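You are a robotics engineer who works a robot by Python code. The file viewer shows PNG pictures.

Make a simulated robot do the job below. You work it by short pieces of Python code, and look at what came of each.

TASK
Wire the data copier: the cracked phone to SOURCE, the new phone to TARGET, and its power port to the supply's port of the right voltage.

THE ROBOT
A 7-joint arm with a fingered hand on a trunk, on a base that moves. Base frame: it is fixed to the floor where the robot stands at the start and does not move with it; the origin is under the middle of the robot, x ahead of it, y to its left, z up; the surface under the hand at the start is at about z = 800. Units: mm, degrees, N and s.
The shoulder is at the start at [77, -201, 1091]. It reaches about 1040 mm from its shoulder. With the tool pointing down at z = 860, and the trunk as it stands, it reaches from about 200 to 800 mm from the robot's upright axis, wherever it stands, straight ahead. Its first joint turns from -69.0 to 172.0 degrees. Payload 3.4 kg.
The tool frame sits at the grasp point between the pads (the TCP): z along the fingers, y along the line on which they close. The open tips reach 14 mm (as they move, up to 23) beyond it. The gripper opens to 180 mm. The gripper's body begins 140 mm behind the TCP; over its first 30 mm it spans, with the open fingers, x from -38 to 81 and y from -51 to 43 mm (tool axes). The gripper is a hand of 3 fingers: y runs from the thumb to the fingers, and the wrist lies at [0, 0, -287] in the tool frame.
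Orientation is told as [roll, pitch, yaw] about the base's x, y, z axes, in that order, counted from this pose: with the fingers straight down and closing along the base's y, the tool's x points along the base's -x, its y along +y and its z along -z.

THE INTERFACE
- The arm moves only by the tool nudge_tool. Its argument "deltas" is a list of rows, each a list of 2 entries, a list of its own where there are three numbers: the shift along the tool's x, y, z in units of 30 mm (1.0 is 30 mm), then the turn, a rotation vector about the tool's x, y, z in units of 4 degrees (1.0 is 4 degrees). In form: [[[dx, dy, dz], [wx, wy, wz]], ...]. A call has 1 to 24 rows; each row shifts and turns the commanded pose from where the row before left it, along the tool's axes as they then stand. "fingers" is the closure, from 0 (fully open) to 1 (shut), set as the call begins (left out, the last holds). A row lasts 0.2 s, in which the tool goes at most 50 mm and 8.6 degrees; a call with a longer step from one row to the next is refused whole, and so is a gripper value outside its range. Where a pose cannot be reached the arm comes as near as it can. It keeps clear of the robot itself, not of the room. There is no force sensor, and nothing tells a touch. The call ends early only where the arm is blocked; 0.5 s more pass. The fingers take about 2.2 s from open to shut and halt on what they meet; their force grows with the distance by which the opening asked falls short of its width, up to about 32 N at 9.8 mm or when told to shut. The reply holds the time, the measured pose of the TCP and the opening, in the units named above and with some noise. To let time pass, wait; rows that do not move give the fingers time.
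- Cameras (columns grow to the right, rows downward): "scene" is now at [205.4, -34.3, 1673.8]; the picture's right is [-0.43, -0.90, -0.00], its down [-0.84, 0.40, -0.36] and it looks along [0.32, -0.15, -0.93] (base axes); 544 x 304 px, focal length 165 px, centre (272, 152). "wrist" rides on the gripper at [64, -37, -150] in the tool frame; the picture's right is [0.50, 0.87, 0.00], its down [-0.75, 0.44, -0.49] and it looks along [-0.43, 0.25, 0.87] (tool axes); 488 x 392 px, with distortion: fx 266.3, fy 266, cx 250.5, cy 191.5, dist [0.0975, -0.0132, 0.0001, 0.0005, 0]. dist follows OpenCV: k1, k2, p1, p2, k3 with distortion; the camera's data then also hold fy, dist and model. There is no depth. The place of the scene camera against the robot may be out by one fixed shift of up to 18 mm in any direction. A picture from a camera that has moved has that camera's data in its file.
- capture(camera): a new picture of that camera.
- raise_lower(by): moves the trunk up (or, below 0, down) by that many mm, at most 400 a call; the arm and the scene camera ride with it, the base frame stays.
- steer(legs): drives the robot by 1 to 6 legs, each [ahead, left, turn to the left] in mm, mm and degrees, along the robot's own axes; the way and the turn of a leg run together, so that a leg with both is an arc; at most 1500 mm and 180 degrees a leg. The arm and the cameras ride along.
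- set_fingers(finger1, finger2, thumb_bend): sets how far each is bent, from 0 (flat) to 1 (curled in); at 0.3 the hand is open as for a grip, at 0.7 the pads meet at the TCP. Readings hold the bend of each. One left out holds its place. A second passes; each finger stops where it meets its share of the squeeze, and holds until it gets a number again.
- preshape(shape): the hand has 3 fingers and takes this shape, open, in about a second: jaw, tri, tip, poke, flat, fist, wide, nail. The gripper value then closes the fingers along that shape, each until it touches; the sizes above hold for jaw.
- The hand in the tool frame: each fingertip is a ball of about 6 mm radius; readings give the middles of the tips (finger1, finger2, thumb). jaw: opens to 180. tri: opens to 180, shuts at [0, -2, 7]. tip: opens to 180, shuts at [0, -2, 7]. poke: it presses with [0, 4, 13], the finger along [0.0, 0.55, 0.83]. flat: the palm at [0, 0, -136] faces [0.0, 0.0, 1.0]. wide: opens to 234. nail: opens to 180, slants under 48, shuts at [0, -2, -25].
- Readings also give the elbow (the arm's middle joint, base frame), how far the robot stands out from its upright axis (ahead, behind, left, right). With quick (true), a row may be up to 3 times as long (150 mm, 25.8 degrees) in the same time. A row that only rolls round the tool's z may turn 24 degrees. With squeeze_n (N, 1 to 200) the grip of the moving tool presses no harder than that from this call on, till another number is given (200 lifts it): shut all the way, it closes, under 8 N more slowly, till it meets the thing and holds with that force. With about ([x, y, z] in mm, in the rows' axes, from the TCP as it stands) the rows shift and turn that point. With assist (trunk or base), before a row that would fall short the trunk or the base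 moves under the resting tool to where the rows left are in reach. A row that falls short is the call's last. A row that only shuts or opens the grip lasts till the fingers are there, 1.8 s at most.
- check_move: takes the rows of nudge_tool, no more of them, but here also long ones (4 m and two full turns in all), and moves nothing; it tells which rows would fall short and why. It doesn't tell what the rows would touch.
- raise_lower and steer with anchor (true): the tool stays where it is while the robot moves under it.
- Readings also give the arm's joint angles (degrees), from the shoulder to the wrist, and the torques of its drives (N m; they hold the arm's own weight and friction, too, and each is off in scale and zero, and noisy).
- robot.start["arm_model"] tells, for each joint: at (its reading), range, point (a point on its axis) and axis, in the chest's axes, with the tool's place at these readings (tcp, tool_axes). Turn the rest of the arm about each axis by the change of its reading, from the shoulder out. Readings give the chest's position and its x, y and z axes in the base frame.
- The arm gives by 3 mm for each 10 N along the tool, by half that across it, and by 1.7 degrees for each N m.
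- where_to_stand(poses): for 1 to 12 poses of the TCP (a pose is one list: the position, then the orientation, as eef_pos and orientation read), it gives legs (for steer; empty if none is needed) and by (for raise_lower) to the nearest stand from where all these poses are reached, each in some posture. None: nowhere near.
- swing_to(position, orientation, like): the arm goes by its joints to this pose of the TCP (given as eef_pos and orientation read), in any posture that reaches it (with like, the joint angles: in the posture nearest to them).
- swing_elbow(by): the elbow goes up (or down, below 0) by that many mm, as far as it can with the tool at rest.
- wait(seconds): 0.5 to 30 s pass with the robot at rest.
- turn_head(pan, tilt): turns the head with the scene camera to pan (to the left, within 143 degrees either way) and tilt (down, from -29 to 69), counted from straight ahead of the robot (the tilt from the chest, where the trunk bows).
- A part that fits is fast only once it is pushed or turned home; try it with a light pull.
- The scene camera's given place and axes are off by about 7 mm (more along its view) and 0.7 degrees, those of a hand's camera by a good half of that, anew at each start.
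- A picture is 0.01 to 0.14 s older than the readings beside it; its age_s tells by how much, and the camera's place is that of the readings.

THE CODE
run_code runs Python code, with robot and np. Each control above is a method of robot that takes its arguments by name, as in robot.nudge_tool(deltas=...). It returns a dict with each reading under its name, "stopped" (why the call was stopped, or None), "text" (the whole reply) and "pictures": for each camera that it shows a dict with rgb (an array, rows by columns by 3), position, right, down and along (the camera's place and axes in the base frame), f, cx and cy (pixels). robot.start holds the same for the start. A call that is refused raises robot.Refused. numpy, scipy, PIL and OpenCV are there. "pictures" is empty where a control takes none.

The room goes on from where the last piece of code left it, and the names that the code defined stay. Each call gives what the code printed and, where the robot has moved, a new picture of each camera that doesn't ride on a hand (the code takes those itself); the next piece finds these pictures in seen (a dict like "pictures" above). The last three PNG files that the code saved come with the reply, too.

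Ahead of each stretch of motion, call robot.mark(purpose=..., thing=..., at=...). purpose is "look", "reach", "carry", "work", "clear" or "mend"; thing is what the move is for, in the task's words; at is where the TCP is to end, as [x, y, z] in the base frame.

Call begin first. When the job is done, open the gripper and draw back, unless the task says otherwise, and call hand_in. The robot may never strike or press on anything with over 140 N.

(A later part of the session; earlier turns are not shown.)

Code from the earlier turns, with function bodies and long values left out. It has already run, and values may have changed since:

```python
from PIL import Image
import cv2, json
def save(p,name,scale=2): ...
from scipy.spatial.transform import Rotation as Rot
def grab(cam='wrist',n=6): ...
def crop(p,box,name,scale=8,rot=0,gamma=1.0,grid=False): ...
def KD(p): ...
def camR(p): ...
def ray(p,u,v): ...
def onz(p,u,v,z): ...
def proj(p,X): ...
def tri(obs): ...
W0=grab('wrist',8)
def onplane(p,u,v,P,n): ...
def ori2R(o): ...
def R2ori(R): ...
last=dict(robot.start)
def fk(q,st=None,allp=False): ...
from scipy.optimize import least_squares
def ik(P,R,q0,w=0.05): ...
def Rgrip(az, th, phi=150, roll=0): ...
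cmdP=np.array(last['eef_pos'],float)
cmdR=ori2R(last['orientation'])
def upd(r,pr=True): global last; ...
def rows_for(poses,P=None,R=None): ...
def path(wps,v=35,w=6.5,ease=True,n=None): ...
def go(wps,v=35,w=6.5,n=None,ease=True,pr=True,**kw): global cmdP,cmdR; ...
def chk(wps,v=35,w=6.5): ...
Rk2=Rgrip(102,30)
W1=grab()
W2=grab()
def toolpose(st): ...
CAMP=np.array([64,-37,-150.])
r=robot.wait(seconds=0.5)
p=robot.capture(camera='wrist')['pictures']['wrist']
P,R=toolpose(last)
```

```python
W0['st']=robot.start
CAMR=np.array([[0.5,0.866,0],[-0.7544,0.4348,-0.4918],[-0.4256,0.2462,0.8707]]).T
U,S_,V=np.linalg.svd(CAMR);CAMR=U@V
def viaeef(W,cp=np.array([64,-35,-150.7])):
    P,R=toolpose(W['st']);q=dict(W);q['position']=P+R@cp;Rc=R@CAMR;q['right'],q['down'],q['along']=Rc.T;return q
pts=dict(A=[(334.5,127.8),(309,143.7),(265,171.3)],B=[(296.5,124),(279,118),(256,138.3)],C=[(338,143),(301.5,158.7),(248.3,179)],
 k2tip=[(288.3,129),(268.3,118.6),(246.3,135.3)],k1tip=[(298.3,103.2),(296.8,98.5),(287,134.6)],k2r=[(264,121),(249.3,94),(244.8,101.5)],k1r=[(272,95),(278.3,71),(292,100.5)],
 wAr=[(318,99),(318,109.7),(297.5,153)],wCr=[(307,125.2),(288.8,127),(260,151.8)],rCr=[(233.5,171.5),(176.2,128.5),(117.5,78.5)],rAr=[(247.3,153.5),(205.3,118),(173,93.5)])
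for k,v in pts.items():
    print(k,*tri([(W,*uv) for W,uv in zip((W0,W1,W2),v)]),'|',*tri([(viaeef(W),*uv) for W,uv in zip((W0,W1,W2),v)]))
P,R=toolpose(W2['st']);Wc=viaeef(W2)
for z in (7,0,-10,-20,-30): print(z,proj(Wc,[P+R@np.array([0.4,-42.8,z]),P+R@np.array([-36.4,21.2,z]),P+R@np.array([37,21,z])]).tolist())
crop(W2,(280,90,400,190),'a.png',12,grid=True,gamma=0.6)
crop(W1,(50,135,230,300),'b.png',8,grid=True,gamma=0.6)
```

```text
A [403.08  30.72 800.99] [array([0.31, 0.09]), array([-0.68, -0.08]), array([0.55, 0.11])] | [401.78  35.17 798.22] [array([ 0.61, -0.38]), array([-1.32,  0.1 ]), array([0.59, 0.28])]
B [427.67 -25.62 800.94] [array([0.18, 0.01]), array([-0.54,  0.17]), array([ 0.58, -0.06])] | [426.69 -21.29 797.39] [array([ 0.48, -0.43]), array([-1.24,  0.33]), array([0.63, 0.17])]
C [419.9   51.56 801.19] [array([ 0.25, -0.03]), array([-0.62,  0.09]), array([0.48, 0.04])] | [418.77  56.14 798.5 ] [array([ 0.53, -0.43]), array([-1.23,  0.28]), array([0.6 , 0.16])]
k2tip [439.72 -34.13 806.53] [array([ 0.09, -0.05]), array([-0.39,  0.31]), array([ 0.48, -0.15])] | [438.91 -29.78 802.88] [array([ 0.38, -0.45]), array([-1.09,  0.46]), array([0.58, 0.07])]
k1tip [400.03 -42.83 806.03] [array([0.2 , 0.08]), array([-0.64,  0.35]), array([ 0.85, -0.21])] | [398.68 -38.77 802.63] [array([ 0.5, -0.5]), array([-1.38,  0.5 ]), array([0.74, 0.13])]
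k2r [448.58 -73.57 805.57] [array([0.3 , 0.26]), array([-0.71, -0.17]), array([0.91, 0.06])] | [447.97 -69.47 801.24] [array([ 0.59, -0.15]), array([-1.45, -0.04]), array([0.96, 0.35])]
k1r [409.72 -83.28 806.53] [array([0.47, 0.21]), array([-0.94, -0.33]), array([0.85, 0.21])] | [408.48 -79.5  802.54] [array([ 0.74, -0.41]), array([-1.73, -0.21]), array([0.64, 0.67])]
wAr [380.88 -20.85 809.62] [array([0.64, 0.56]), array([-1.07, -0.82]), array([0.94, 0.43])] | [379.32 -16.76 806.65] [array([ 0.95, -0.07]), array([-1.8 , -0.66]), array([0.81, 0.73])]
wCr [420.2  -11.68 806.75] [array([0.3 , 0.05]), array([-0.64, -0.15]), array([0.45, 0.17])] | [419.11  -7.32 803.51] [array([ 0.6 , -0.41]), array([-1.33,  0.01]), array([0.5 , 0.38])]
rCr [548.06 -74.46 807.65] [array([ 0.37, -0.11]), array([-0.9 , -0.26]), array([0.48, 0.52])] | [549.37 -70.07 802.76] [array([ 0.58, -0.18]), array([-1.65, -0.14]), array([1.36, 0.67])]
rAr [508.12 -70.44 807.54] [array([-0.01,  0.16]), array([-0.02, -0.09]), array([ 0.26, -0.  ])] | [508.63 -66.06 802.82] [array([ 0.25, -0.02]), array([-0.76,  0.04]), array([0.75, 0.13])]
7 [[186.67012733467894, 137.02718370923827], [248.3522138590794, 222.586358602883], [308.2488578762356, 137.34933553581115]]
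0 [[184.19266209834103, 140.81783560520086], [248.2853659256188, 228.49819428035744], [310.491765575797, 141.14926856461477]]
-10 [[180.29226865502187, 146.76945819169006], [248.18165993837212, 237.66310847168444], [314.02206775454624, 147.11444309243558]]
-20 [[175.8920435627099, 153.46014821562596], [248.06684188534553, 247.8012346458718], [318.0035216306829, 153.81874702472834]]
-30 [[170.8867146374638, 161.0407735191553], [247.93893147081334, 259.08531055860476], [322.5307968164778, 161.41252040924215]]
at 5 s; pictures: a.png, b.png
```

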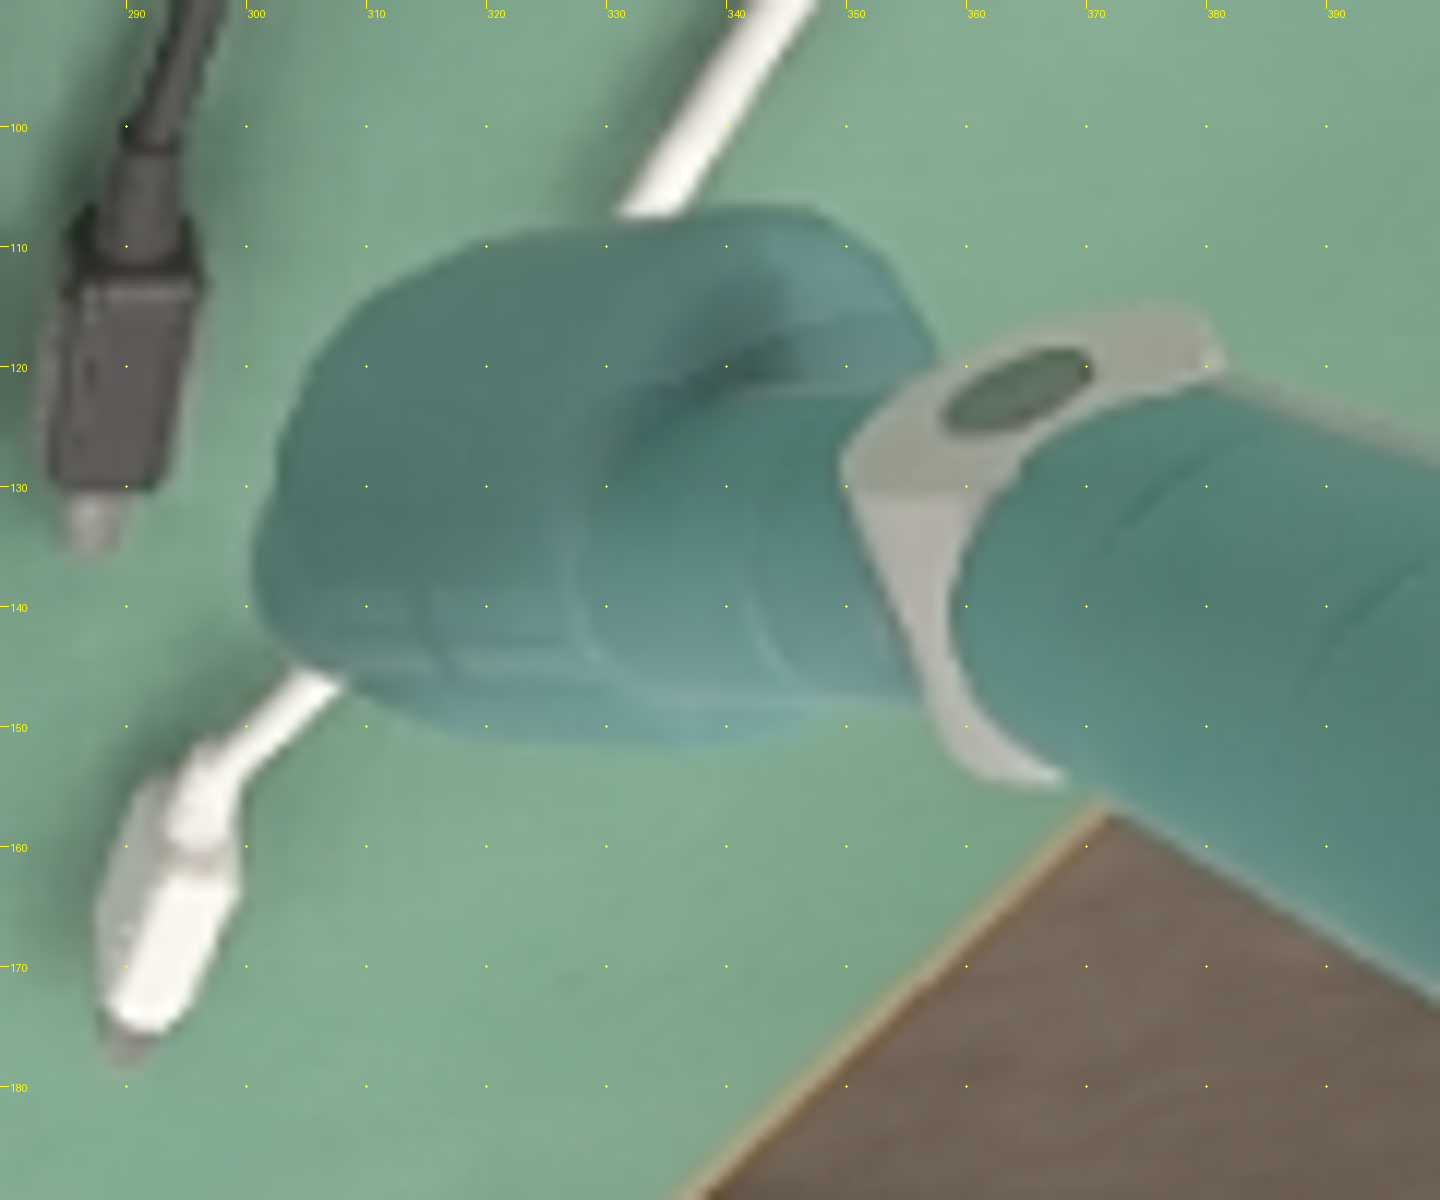

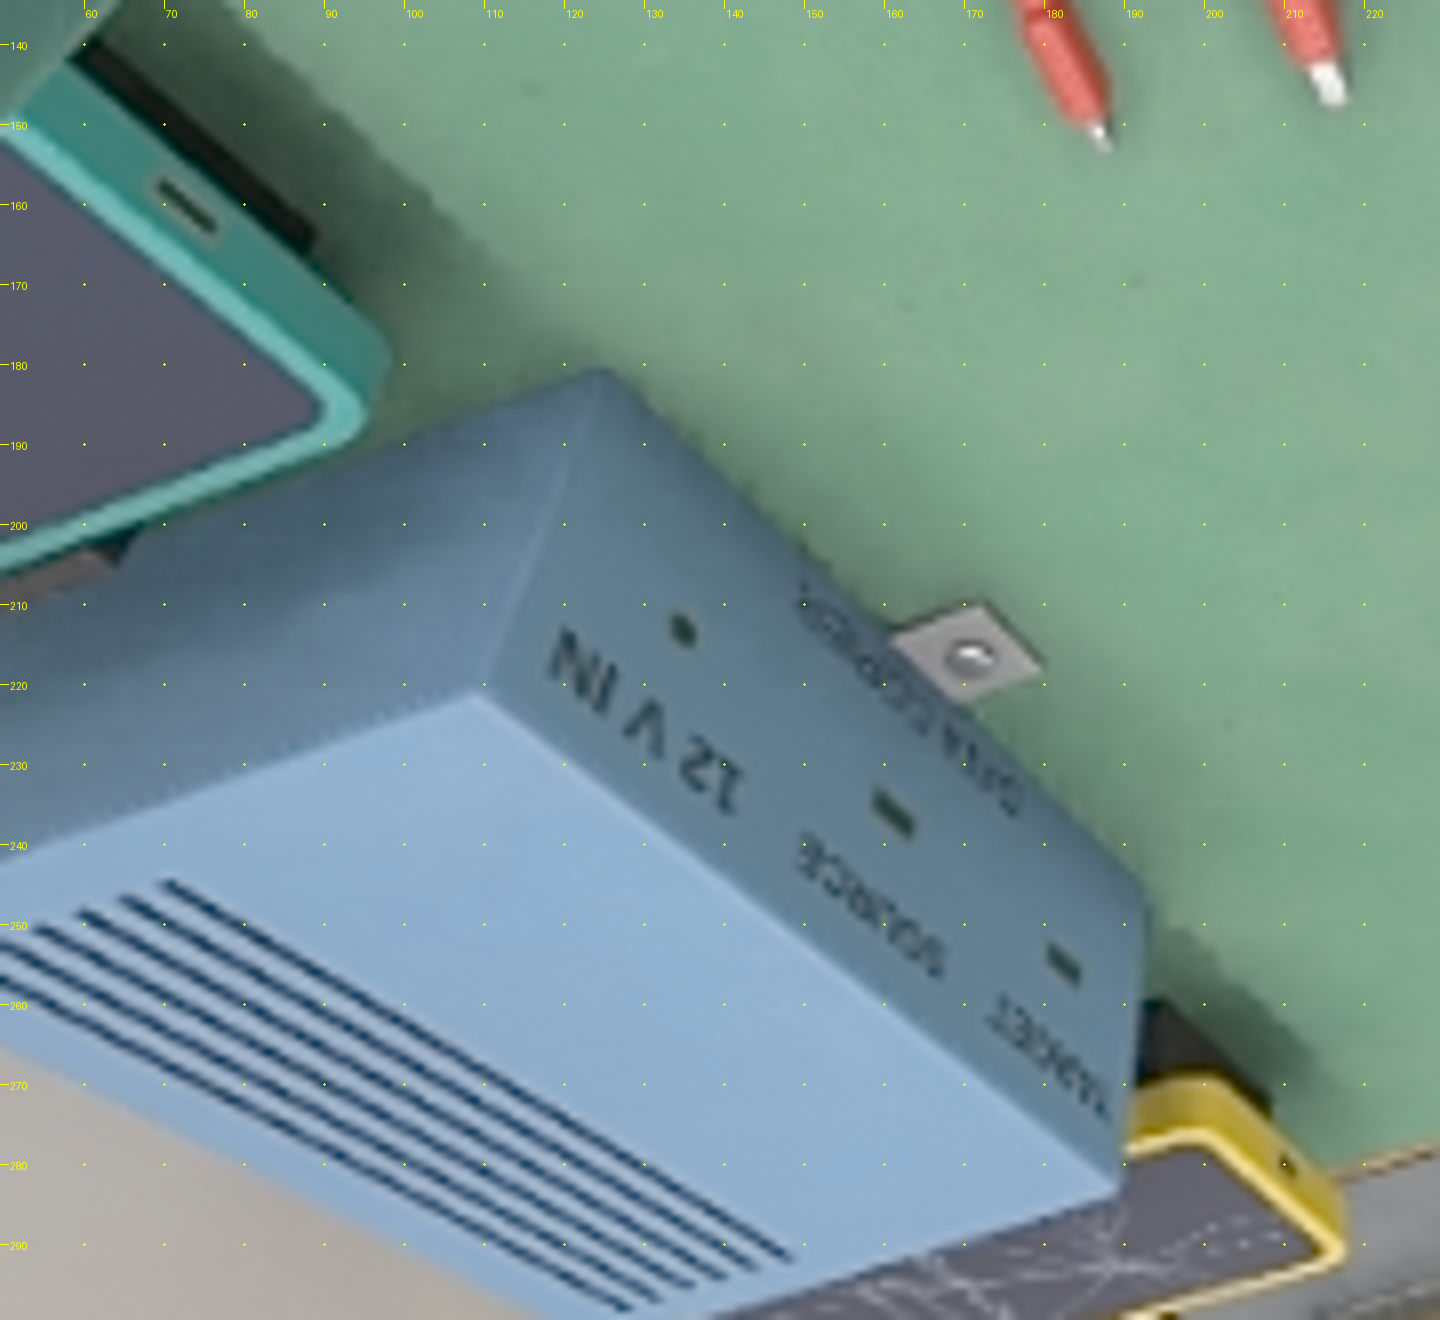

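```python
r=robot.set_fingers(finger1=0.645,thumb_bend=0.645,finger2=0.22);upd(r);print(r['text'])
W3=grab();W3['st']=last
crop(W3,(0,0,488,392),'a.png',3)
crop(W3,(170,100,330,210),'b.png',9,grid=True,gamma=0.6)
P,R=toolpose(last);print(R.T@(W3['position']-P))
```

```text
t 6.7 stop None P [451.2 -94.5 894.8] dP [-0.8  0.5 -0.2] dR [0.14 0.23 0.02] q [90.6, 60.8, -73.6, 113.9, -68.6, 79.5, 70.0] bend [0.64, 0.27, 0.64] tips [[18.6, 9.6, 6.9], [-86.7, 50.1, 5.4], [-0.1, -19.6, 6.3]]
clock: 6.7
eef_pos: [451.2, -94.5, 894.8]
orientation: [16.4, -25.7, 68.2]
grip_width: 19.7
shape: fingers
bend: [0.64, 0.27, 0.64]
fingertips: [[18.6, 9.6, 6.9], [-86.7, 50.1, 5.4], [-0.1, -19.6, 6.3]]
joint angles: [90.6, 60.8, -73.6, 113.9, -68.6, 79.5, 70.0]
joint torques: [17.82, 2.89, 8.79, -1.07, 1.16, -0.19, 0.28]
elbow: [286.5, -522.7, 1067.4]
trunk travel left (down, up): [-205.0, 338.0]
robot x, y, heading: [1.1, 1.0, -0.0]
stands out: [587.0, 256.0, 238.0, 605.0]
chest position: [60.0, -5.0, 1098.5]
chest axes: [[0.9822, 0.0009, -0.1878], [0.0, 1.0, 0.0048], [0.1878, -0.0047, 0.9822]]
head pan, tilt: [-25.3, 68.8]
[  64.12  -34.52 -150.84]
at 7 s; pictures: scene, a.png, b.png
```

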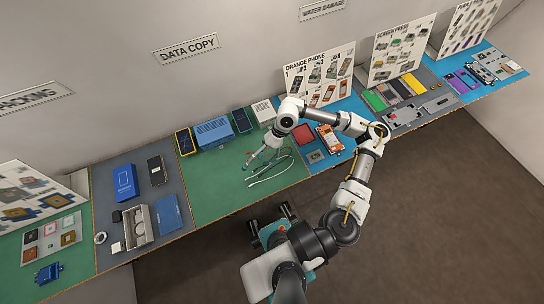

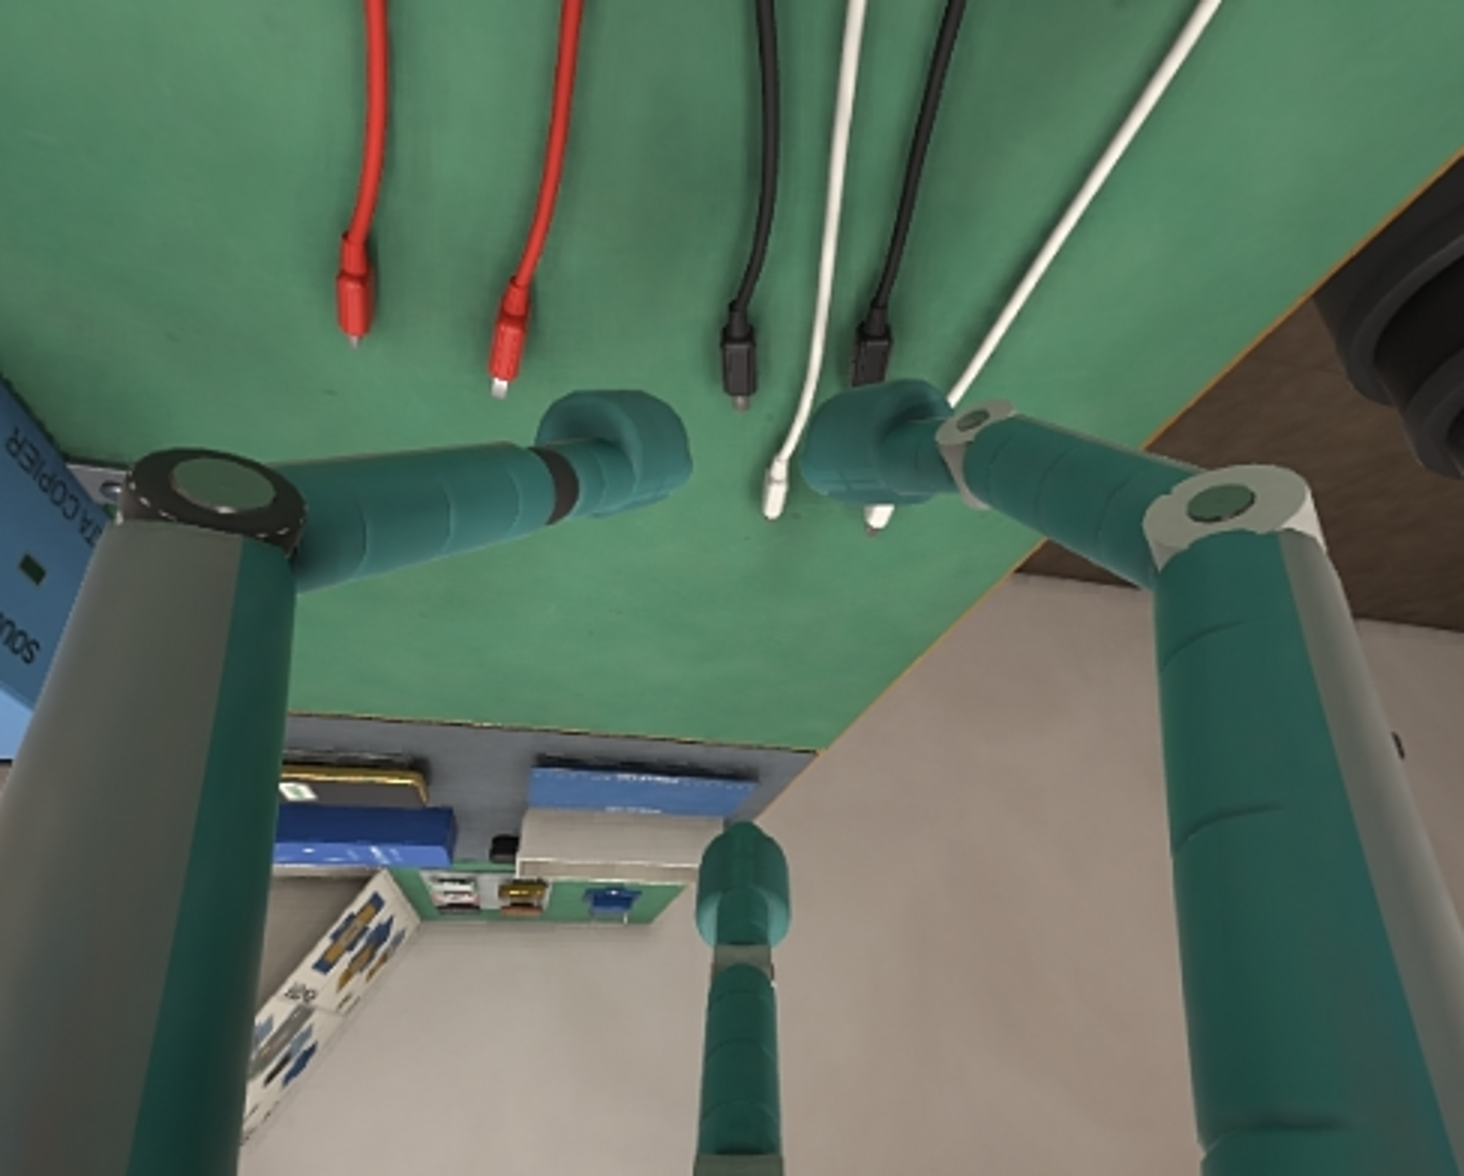

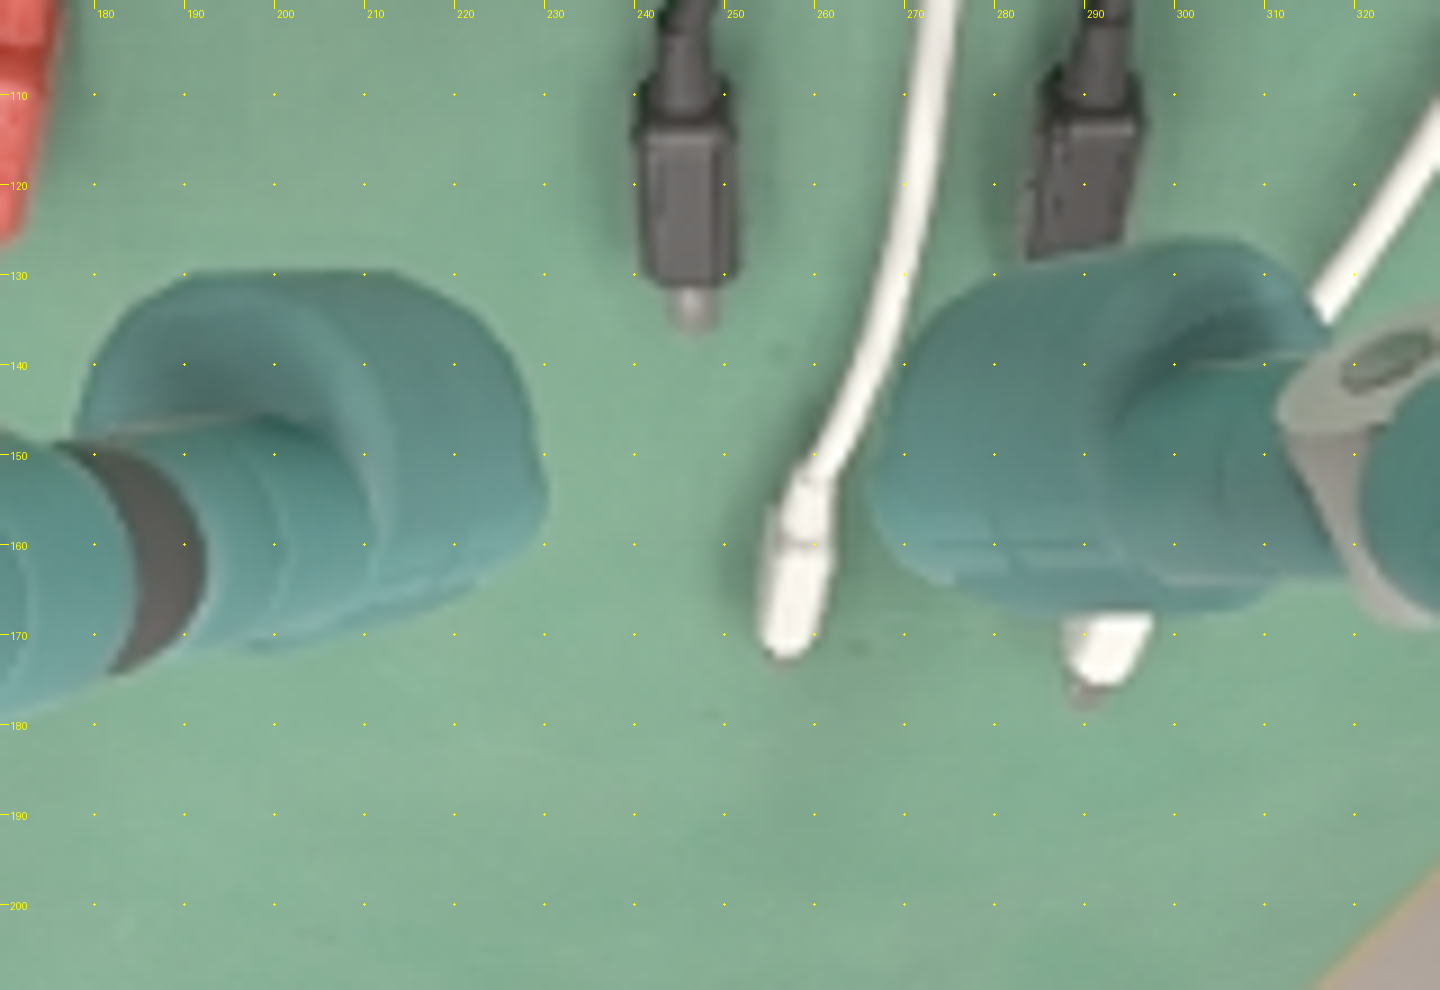

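```python
TC=dict(W3);TC['position']=np.array([64.1,-34.5,-150.8]);TC['right'],TC['down'],TC['along']=CAMR.T
print(proj(TC,W3['st']['fingertips']))
for nm,uv in dict(ring=(179,161),padtop=(195,153),ridge_top=(211,165),tip=(222,155)).items(): print(nm,onplane(TC,*uv,np.zeros(3),np.array([1.,0,0])))
n1=np.array([-0.5,0.866,0])
for nm,uv in dict(ring=(323,152),padtop=(304,147),ridge_top=(292,161),tip=(275,155)).items():
    X=onplane(TC,*uv,np.array([18.6,9.6,0]),n1);print(nm,X,np.hypot(X[0],X[1]))
crop(W3,(170,115,245,185),'a.png',16,grid=True,gamma=0.6)
crop(W3,(255,115,330,185),'b.png',16,grid=True,gamma=0.6)
crop(W3,(140,80,200,140),'c.png',16,grid=True,gamma=0.6)
```

```text
[[275.05 153.22]
 [247.89 281.2 ]
 [219.88 155.97]]
ring [  0.   -39.14 -25.24]
padtop [  0.   -33.89  -7.38]
ridge_top [  0.   -23.22 -12.02]
tip [  0.   -18.46   9.16]
ring [ 39.72  21.79 -23.07] 45.30769583963445
padtop [33.56 18.24 -5.87] 38.19746689117007
ridge_top [ 25.85  13.79 -15.51] 29.302023165435276
tip [18.36  9.46  4.25] 20.65977444877939
at 7 s; pictures: a.png, b.png, c.png
```

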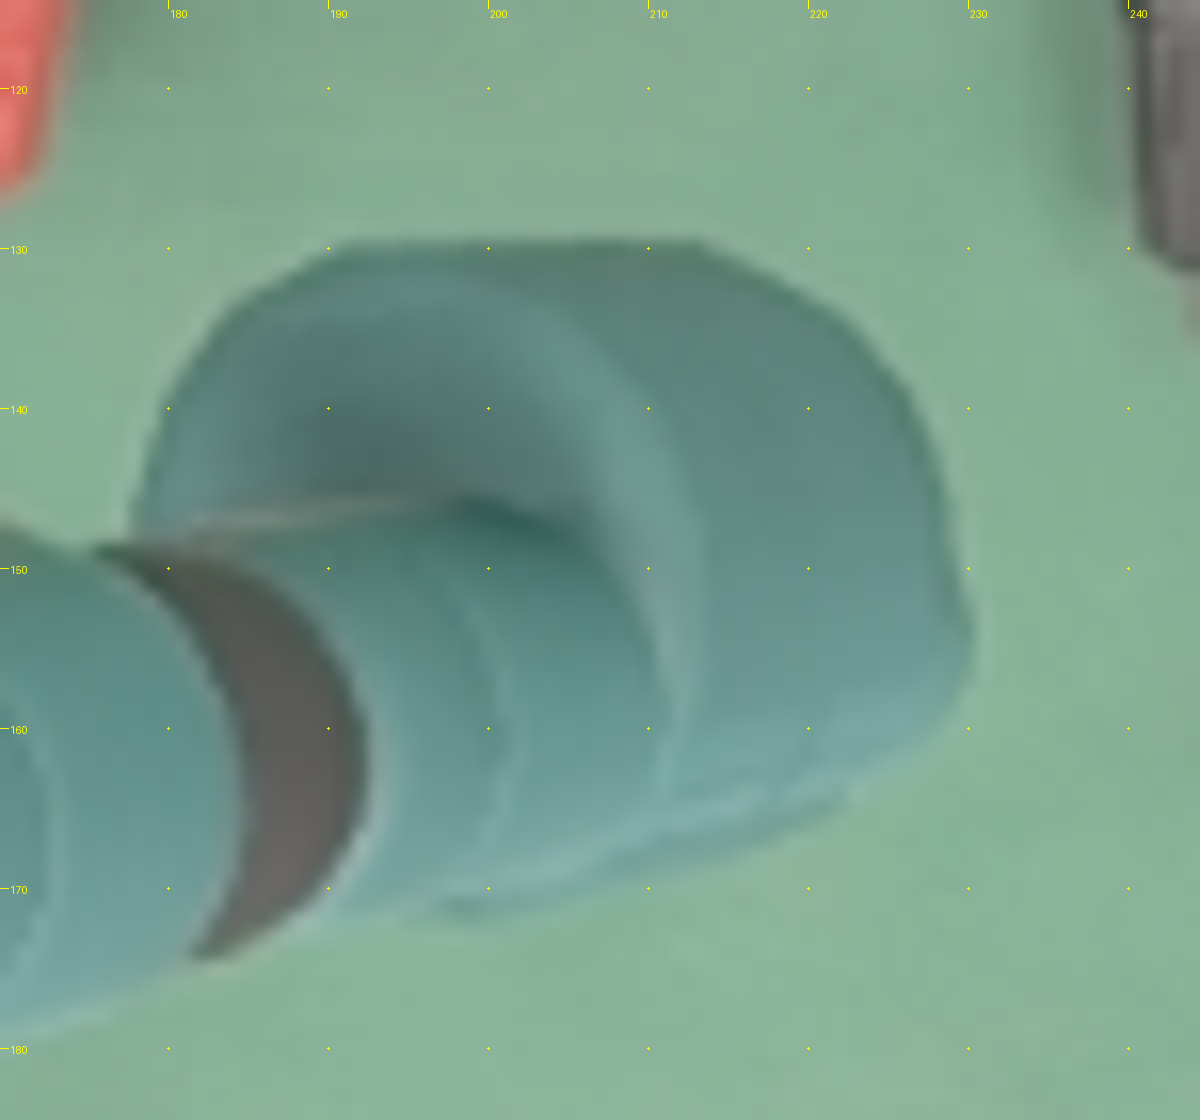

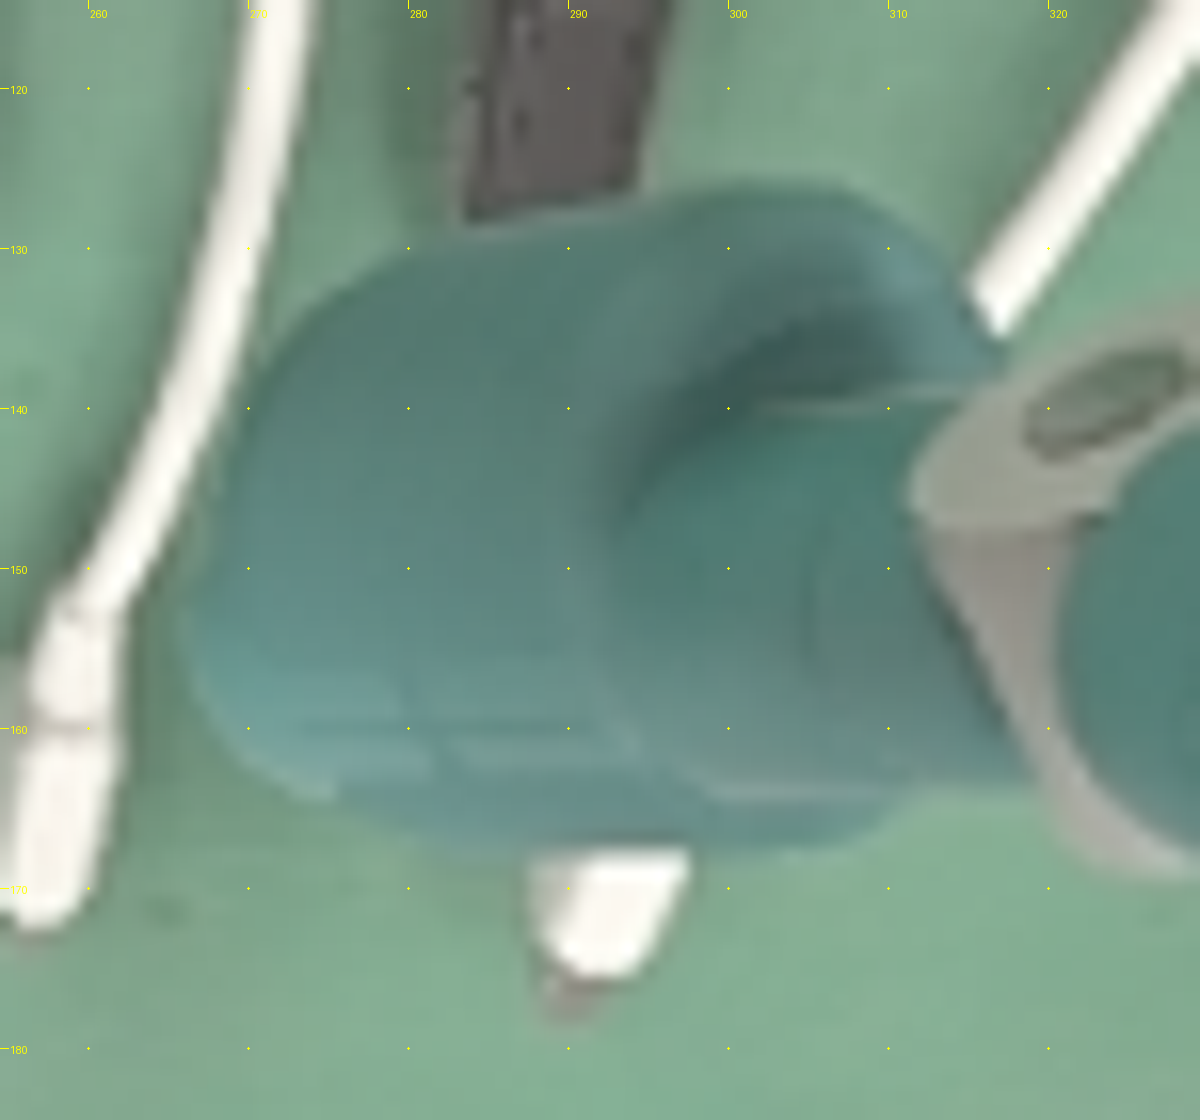

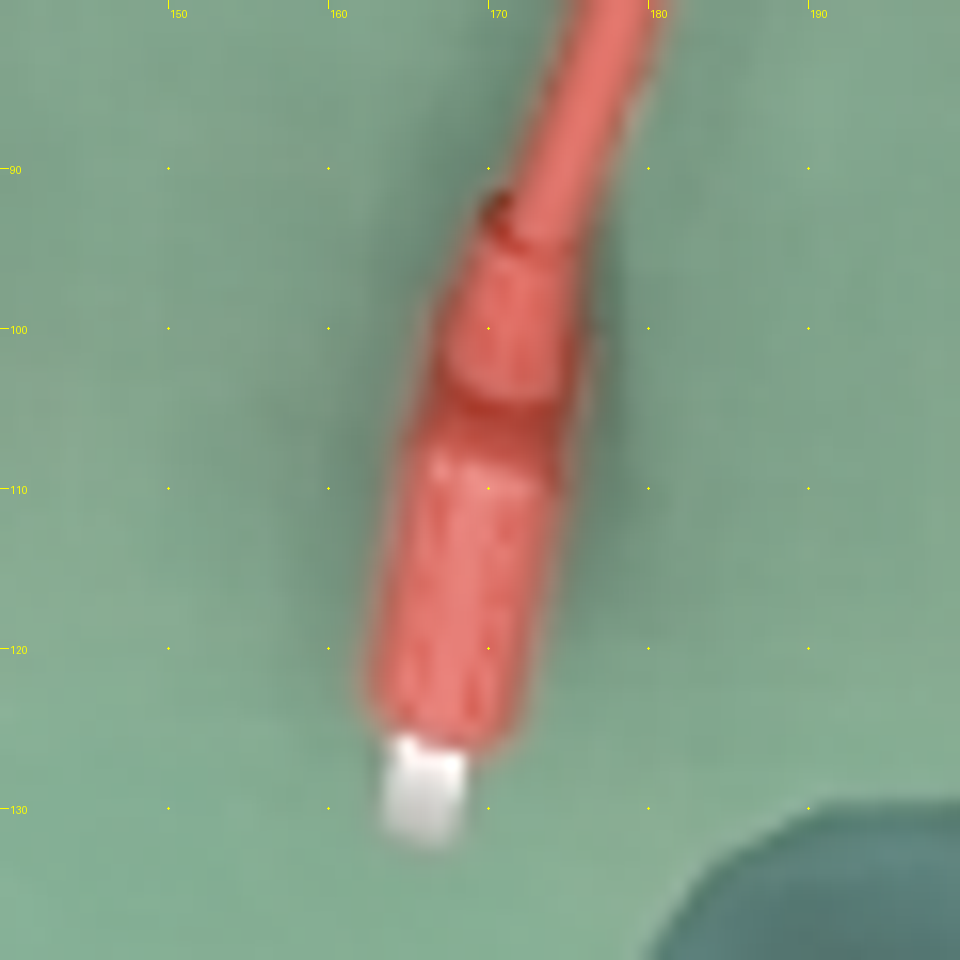

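```python
from scipy.spatial import ConvexHull
def padpts(tip,az,al,Rc,off,s0,s1,rho,ball=6):
    rh=np.array([np.cos(np.radians(az)),np.sin(np.radians(az)),0]);z=np.array([0,0,1.]);a=np.radians(al)
    e=-np.sin(a)*rh+np.cos(a)*z;n=np.cos(a)*rh+np.sin(a)*z;t=np.cross(e,n);c=np.array(tip)+off*n
    ph=np.linspace(0,2*np.pi,60,endpoint=False);ring=np.outer(np.cos(ph),n)+np.outer(np.sin(ph),t);P=[c+s0*e+Rc*ring]
    for b in np.linspace(0,np.pi/2,7): P.append(c+(s1-rho+rho*np.sin(b))*e+(Rc-rho+rho*np.cos(b))*ring)
    g=np.random.RandomState(0).randn(600,3);g/=np.linalg.norm(g,axis=1)[:,None]
    return np.vstack(P),np.array(tip)+ball*g
def sdist(uv,pts):
    h=ConvexHull(uv).equations; return (np.array(pts)@h[:,:2].T+h[:,2]).max(1)
oth=[(178,146),(180,139),(184,133.7),(191,130),(200,129.8),(213,130),(218,132),(222.5,134.5),(226.3,139),(228.3,145),(220,166),(212,169),(200,172)]
of1=[(316,135),(313,130.5),(307,126.2),(302,126),(292,127.5),(281,130),(275,133.3),(271,138),(268.5,144),(279,166),(286,168),(298,168),(306,167)]
of2=[(231,250),(231.3,232),(233,226),(236,221.7),(239.5,219),(256,219),(260,222.5),(263,227),(264.3,233),(264.5,250)]
bth=[(230.2,154.5),(229.8,157.5),(227.5,161)];bf1=[(266.3,154),(267,158),(269.5,162),(274,164.3)];bf2=[(247.8,215.2),(244,216.3),(252,216.5)]
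def res(x):
    a1,a2,a3,Rc,off,s0,s1,rho=x[:8];out=[]
    for tip,az,al,o,b,d in [(W3['st']['fingertips'][2],270,a1,oth,bth,x[8:11]),(W3['st']['fingertips'][0],30,a2,of1,bf1,x[11:14]),(W2['st']['fingertips'][1],150,a3,of2,bf2,x[14:17])]:
        A,B=padpts(np.array(tip)+d,az,al,Rc,off,s0,s1,rho); out+=list(sdist(proj(TC,A),o))+list(sdist(proj(TC,B),b))
    return np.r_[out,x[8:]*0.7]
s=least_squares(res,np.r_[30,30,25,11.5,5.5,-20,3,4,np.zeros(9)],diff_step=1e-3,x_scale=1);print(s.x,np.abs(s.fun).max(),s.fun.std())
PX=s.x
A,B=padpts([0,-13,6.5],270,PX[0]+2,*PX[3:8])
for th in (0,10,20,30,40):
    R=Rgrip(0,th);a=(A-B.mean(0))@R.T
    print(th,'lowest',a[a[:,2].argmin()],'front',a[a[:,0].argmax()],'inner',a[a[:,1].argmax()],a[:,1].min())
```

```text
[ 29.    42.36  31.    11.92   5.99 -19.38   6.25  10.61   0.99   0.01
   0.32  -0.48   0.94  -0.23  -0.66   0.42  -0.65] 0.6923001951730806 0.24281549494082302
0 lowest [ -3.97  -7.17 -10.73] front [ 8.37 -6.92  0.63] inner [-3.84  5.41  0.39] -23.716729834079942
10 lowest [ -3.17  -6.37 -11.38] front [ 8.2  -5.61 -0.37] inner [-3.85  5.41 -0.29] -23.71672983407994
20 lowest [ -4.21  -7.19 -12.2 ] front [ 8.22 -6.57  0.53] inner [-3.74  5.41 -0.95] -23.716729834079942
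30 lowest [ -3.12  -5.71 -12.82] front [ 8.26 -6.71 -1.47] inner [-3.52  5.41 -1.59] -23.716729834079942
40 lowest [ -3.71  -6.27 -13.57] front [ 8.42 -7.41 -0.6 ] inner [-3.19  5.41 -2.17] -23.71672983407994
at 7 s; pictures: none, as the robot has not moved
```

```python
CP=np.array([64.1,-34.5,-150.8])
def tp(W): R=camR(W)@CAMR.T; return W['position']-R@CP,R
def look(n=6):
    W=grab('wrist',n);W['st']=last;W['cmd']=(cmdP.copy(),cmdR.copy());return W
def tocmd(W,P,R):
    # command that brings the camera-derived tool pose to P,R
    p,r=tp(W);cp,cr=W['cmd'];return cp+(P-p),R@r.T@cr
W3['cmd']=(cmdP.copy(),cmdR.copy())
a=onz(W3,245.4,113.5,811);b=onz(W3,246.3,131.3,811);print(a,b,np.linalg.norm(a-b),np.degrees(np.arctan2(*(b-a)[[1,0]])))
print('w',np.linalg.norm(onz(W3,240,120,809)-onz(W3,251.3,120,809)))
MID=np.array([6,-3.4,6.6])
az=np.degrees(np.arctan2(*(b-a)[[1,0]]));u=(b-a)/np.linalg.norm(b-a)
G=a+u*8;G[2]=808;Rg=Rgrip(az,30)
Pg=G-Rg@MID
robot.mark(purpose='reach',thing='power cable plug',at=Pg.tolist())
go([tocmd(W3,Pg+[0,0,25]-u*5,Rg)],v=20)
W4=look();print(tp(W4)[0],Pg)
crop(W4,(170,80,330,210),'b.png',9,grid=True,gamma=0.6)
```

```text
[447.11 -65.48 811.  ] [442.07 -44.04 811.  ] 22.026806618078787 103.23375668431207
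w 10.282974073115975
t 8.6 stop None P [445.3 -58.4 843. ] dP [-1.26  2.01  0.63] dR [0.   0.09 0.05] q [87.8, 56.8, -77.9, 115.1, -74.2, 73.6, 71.5] bend [0.64, 0.22, 0.64] tips [[18.6, 9.6, 6.9], [-92.1, 53.9, 2.6], [-0.1, -19.6, 6.3]]
[446.81 -59.93 843.25] [444.72 -55.08 817.16]
at 9 s; pictures: scene, b.png
```

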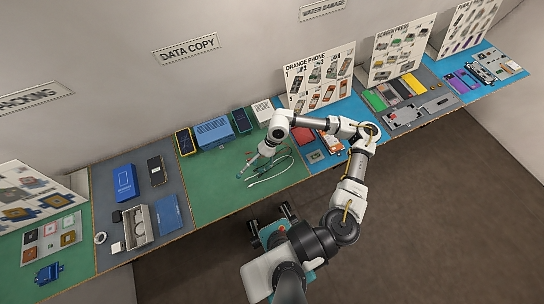

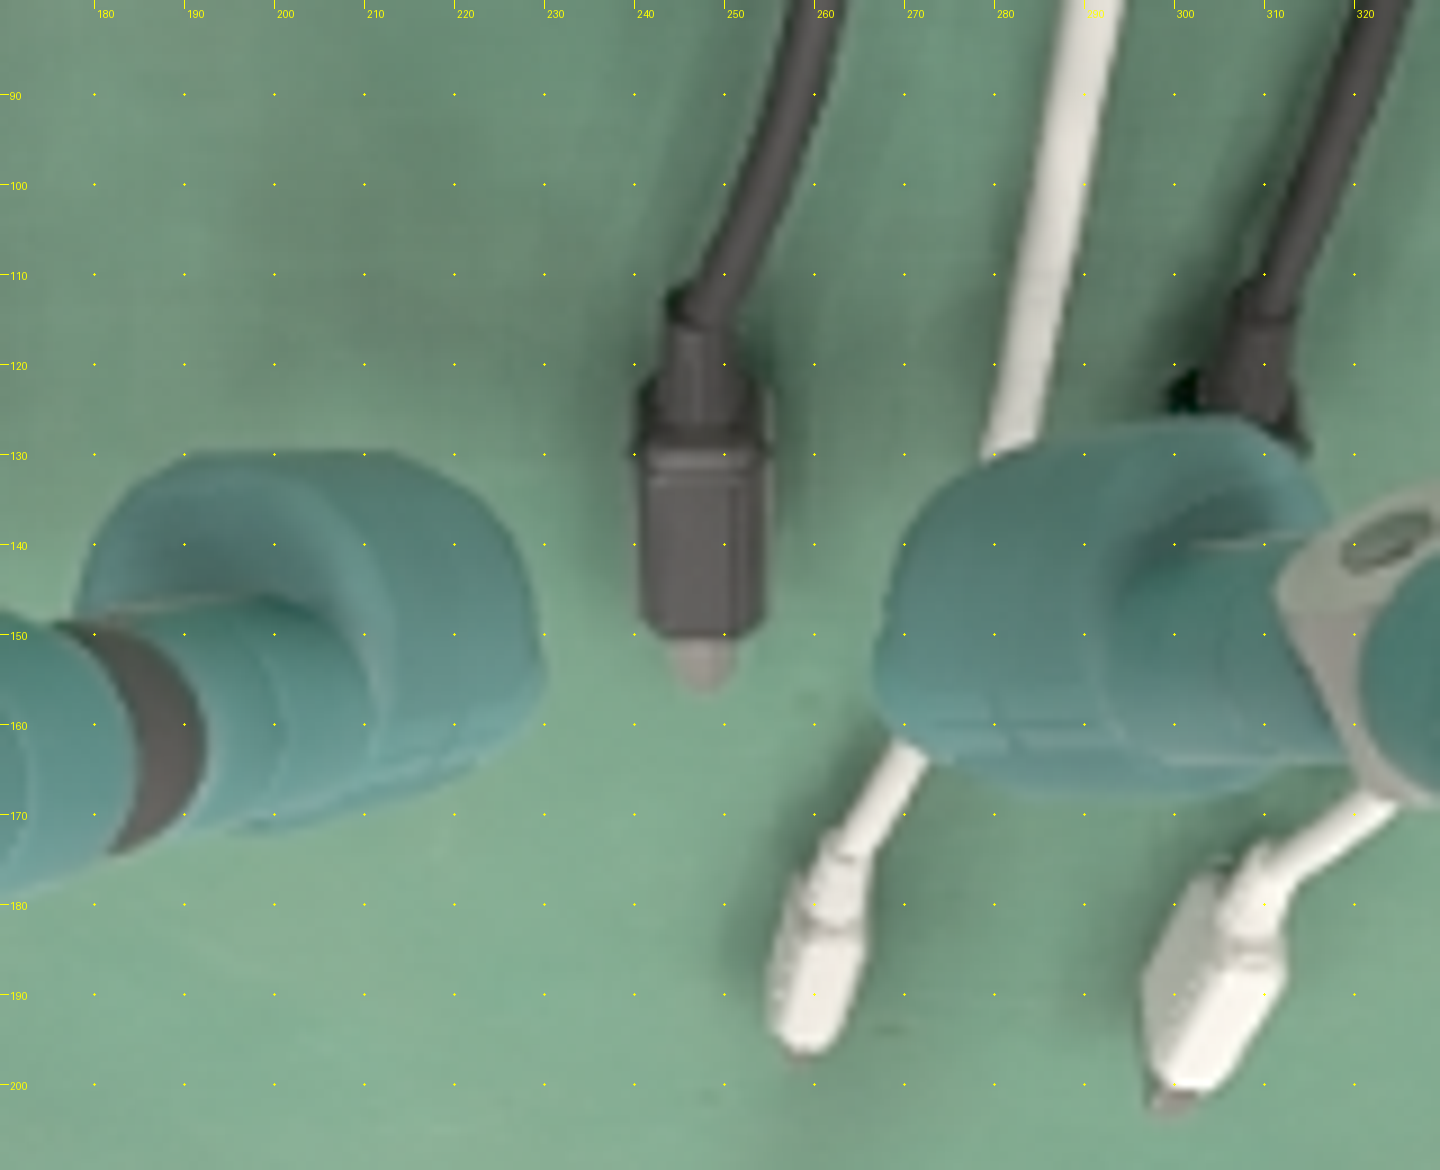

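```python
print(tri([(W3,245.4,113.5),(W4,247.3,130),(W1,255,100.7)]),tri([(W3,246.3,131.3),(W4,247.6,150.4)]),tri([(W3,265,171.3),(W4,268.3,194),(W1,309,143.7)]))
print(last['joint torques'])
go([tocmd(W4,Pg,Rg)],v=8)
print(last['joint torques'])
W5=look();print(tp(W5)[0],Pg, np.degrees(Rot.from_matrix(tp(W5)[1]@Rg.T).as_rotvec()))
crop(W5,(170,90,330,220),'b.png',9,grid=True,gamma=0.6)
```

```text
(array([446.31, -62.61, 807.66]), [array([ 0.29, -0.16]), array([ 1.83, -0.9 ]), array([-0.73,  1.31])]) (array([441.34, -37.94, 805.44]), [array([-0.46,  0.12]), array([ 0.59, -0.14])]) (array([402.82,  33.88, 798.52]), [array([ 0.05, -0.06]), array([ 0.66, -0.27]), array([-0.35,  0.51])])
[18.14, 2.93, 9.27, -0.8, 1.1, -0.15, 0.27]
t 9.9 stop None P [441.9 -55.6 818.8] dP [-2.58 -0.03  2.52] dR [ 0.37  0.07 -0.2 ] q [85.4, 56.6, -78.9, 115.0, -76.3, 71.4, 71.2] bend [0.64, 0.22, 0.64] tips [[18.6, 9.6, 6.9], [-92.1, 53.9, 2.6], [-0.1, -19.6, 6.3]]
[17.39, 2.72, 7.93, 0.19, 0.82, -0.34, 0.1]
[444.99 -56.71 818.03] [444.72 -55.08 817.16] [ 0.21  0.11 -0.23]
at 10 s; pictures: scene, b.png
```

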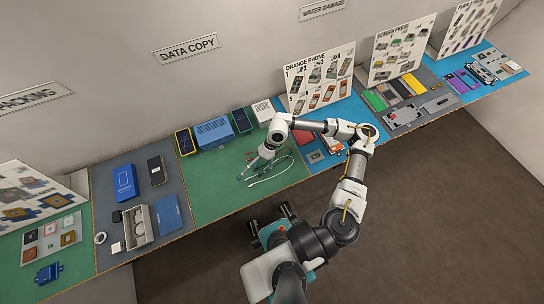

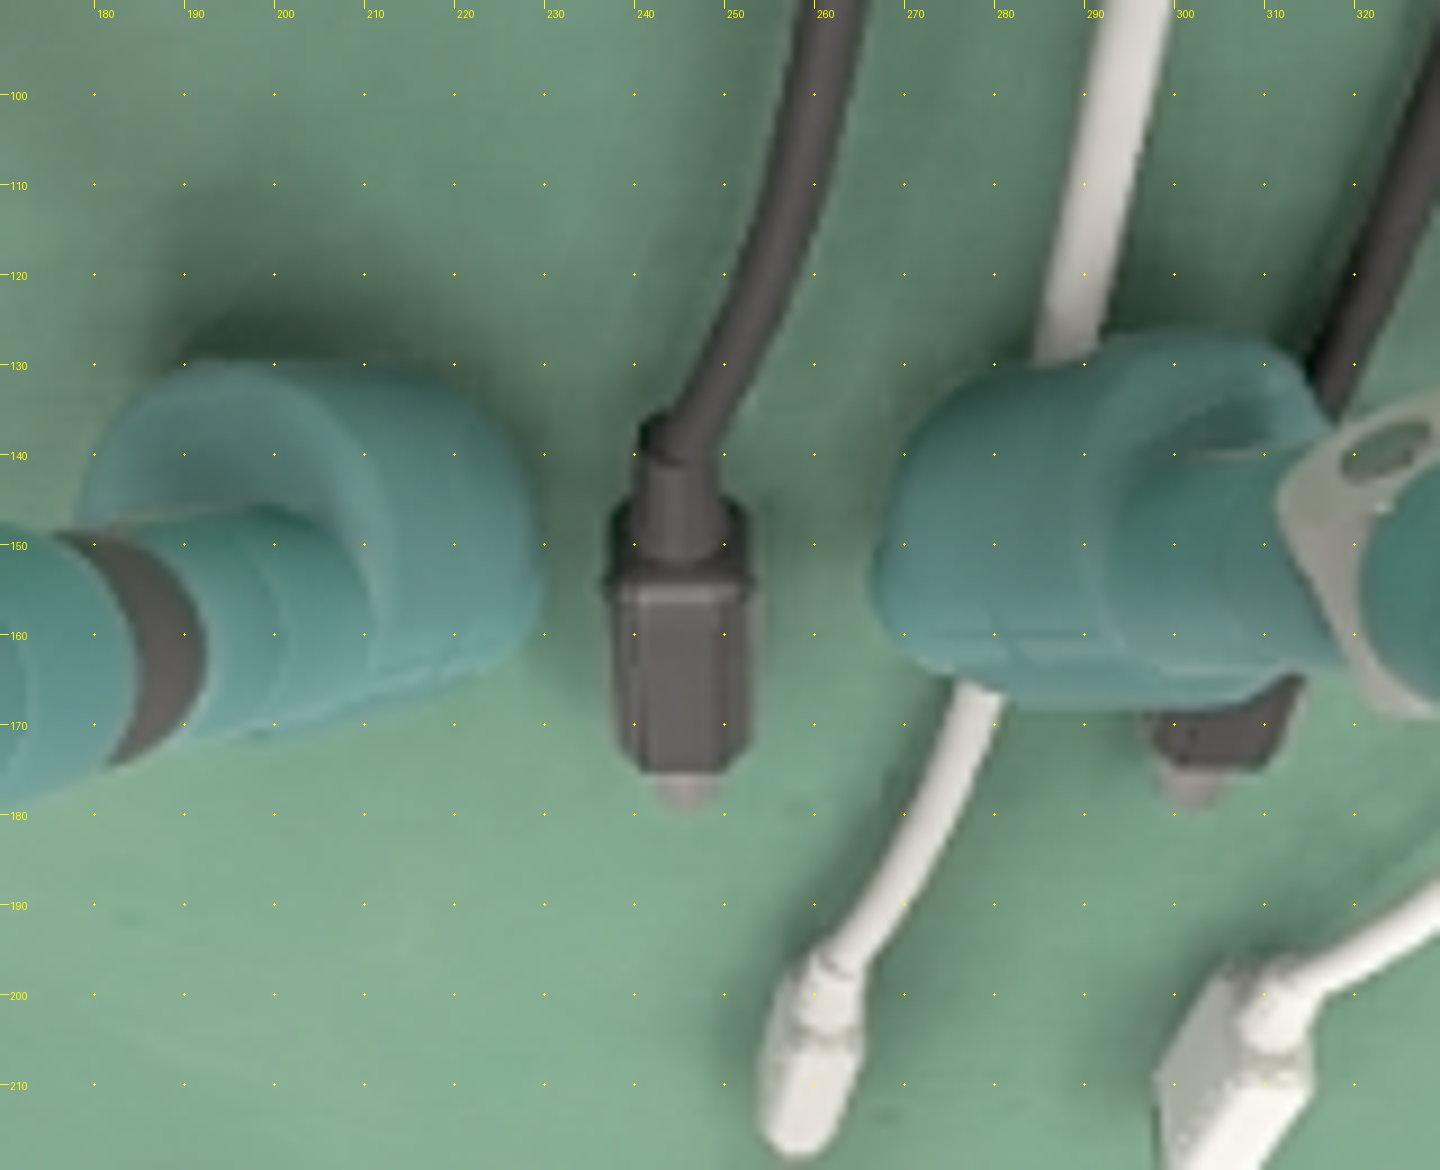

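```python
def ortho(W,x0,x1,y0,y1,z=801,res=0.5):
    xs=np.arange(x1,x0,-res);ys=np.arange(y1,y0,-res);X,Y=np.meshgrid(xs,ys,indexing='ij')
    P=np.stack([X,Y,np.full_like(X,z)],-1).reshape(-1,3)
    uv=projn(W,P).reshape(len(xs),len(ys),2).astype(np.float32)
    return cv2.remap(W['rgb'].astype(np.float32),uv[...,0],uv[...,1],cv2.INTER_CUBIC,borderValue=0)
def projn(W,P):
    Xc=(np.atleast_2d(P)-W['position'])@camR(W);z=Xc[:,2];z=np.where(z>1,z,1e-3);x=Xc[:,0]/z;y=Xc[:,1]/z
    D=W.get('dist',np.zeros(5));r2=x*x+y*y;bad=r2>2.2;k=1+D[0]*r2+D[1]*r2*r2
    u=W['f']*(x*k+2*D[2]*x*y+D[3]*(r2+2*x*x))+W['cx'];v=W.get('fy',W['f'])*(y*k+D[2]*(r2+2*y*y)+2*D[3]*x*y)+W['cy']
    u[bad]=-100;v[bad]=-100
    return np.stack([u,v],-1)
def hp(im,s=6):
    g=np.log(np.clip(im.mean(2),5,300));return cv2.GaussianBlur(g,(0,0),1.5)-cv2.GaussianBlur(g,(0,0),s*2)
ims=[np.clip(128+hp(ortho(W,330,600,-150,130,res=0.6))*4000,0,255).astype(np.uint8) for W in (W0,W1,W2,W3,W4,W5)]
Image.fromarray(np.vstack([np.hstack(ims[:3]),np.hstack(ims[3:])])).save('a.png')
ims=[np.clip(ortho(W,370,480,-110,50,z=805,res=0.25),0,255).astype(np.uint8) for W in (W1,W3,W4,W5)]
Image.fromarray(np.vstack([np.hstack(ims[:2]),np.hstack(ims[2:])])).save('b.png')
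a=W4['rgb'][115:185,170:330];b=W5['rgb'][115:185,170:330]
Image.fromarray(np.clip(np.vstack([a,b])*2-40,0,255).astype(np.uint8)).resize((1440,1260),Image.BICUBIC).save('c.png')
```

```text
at 10 s; pictures: a.png, b.png, c.png
```

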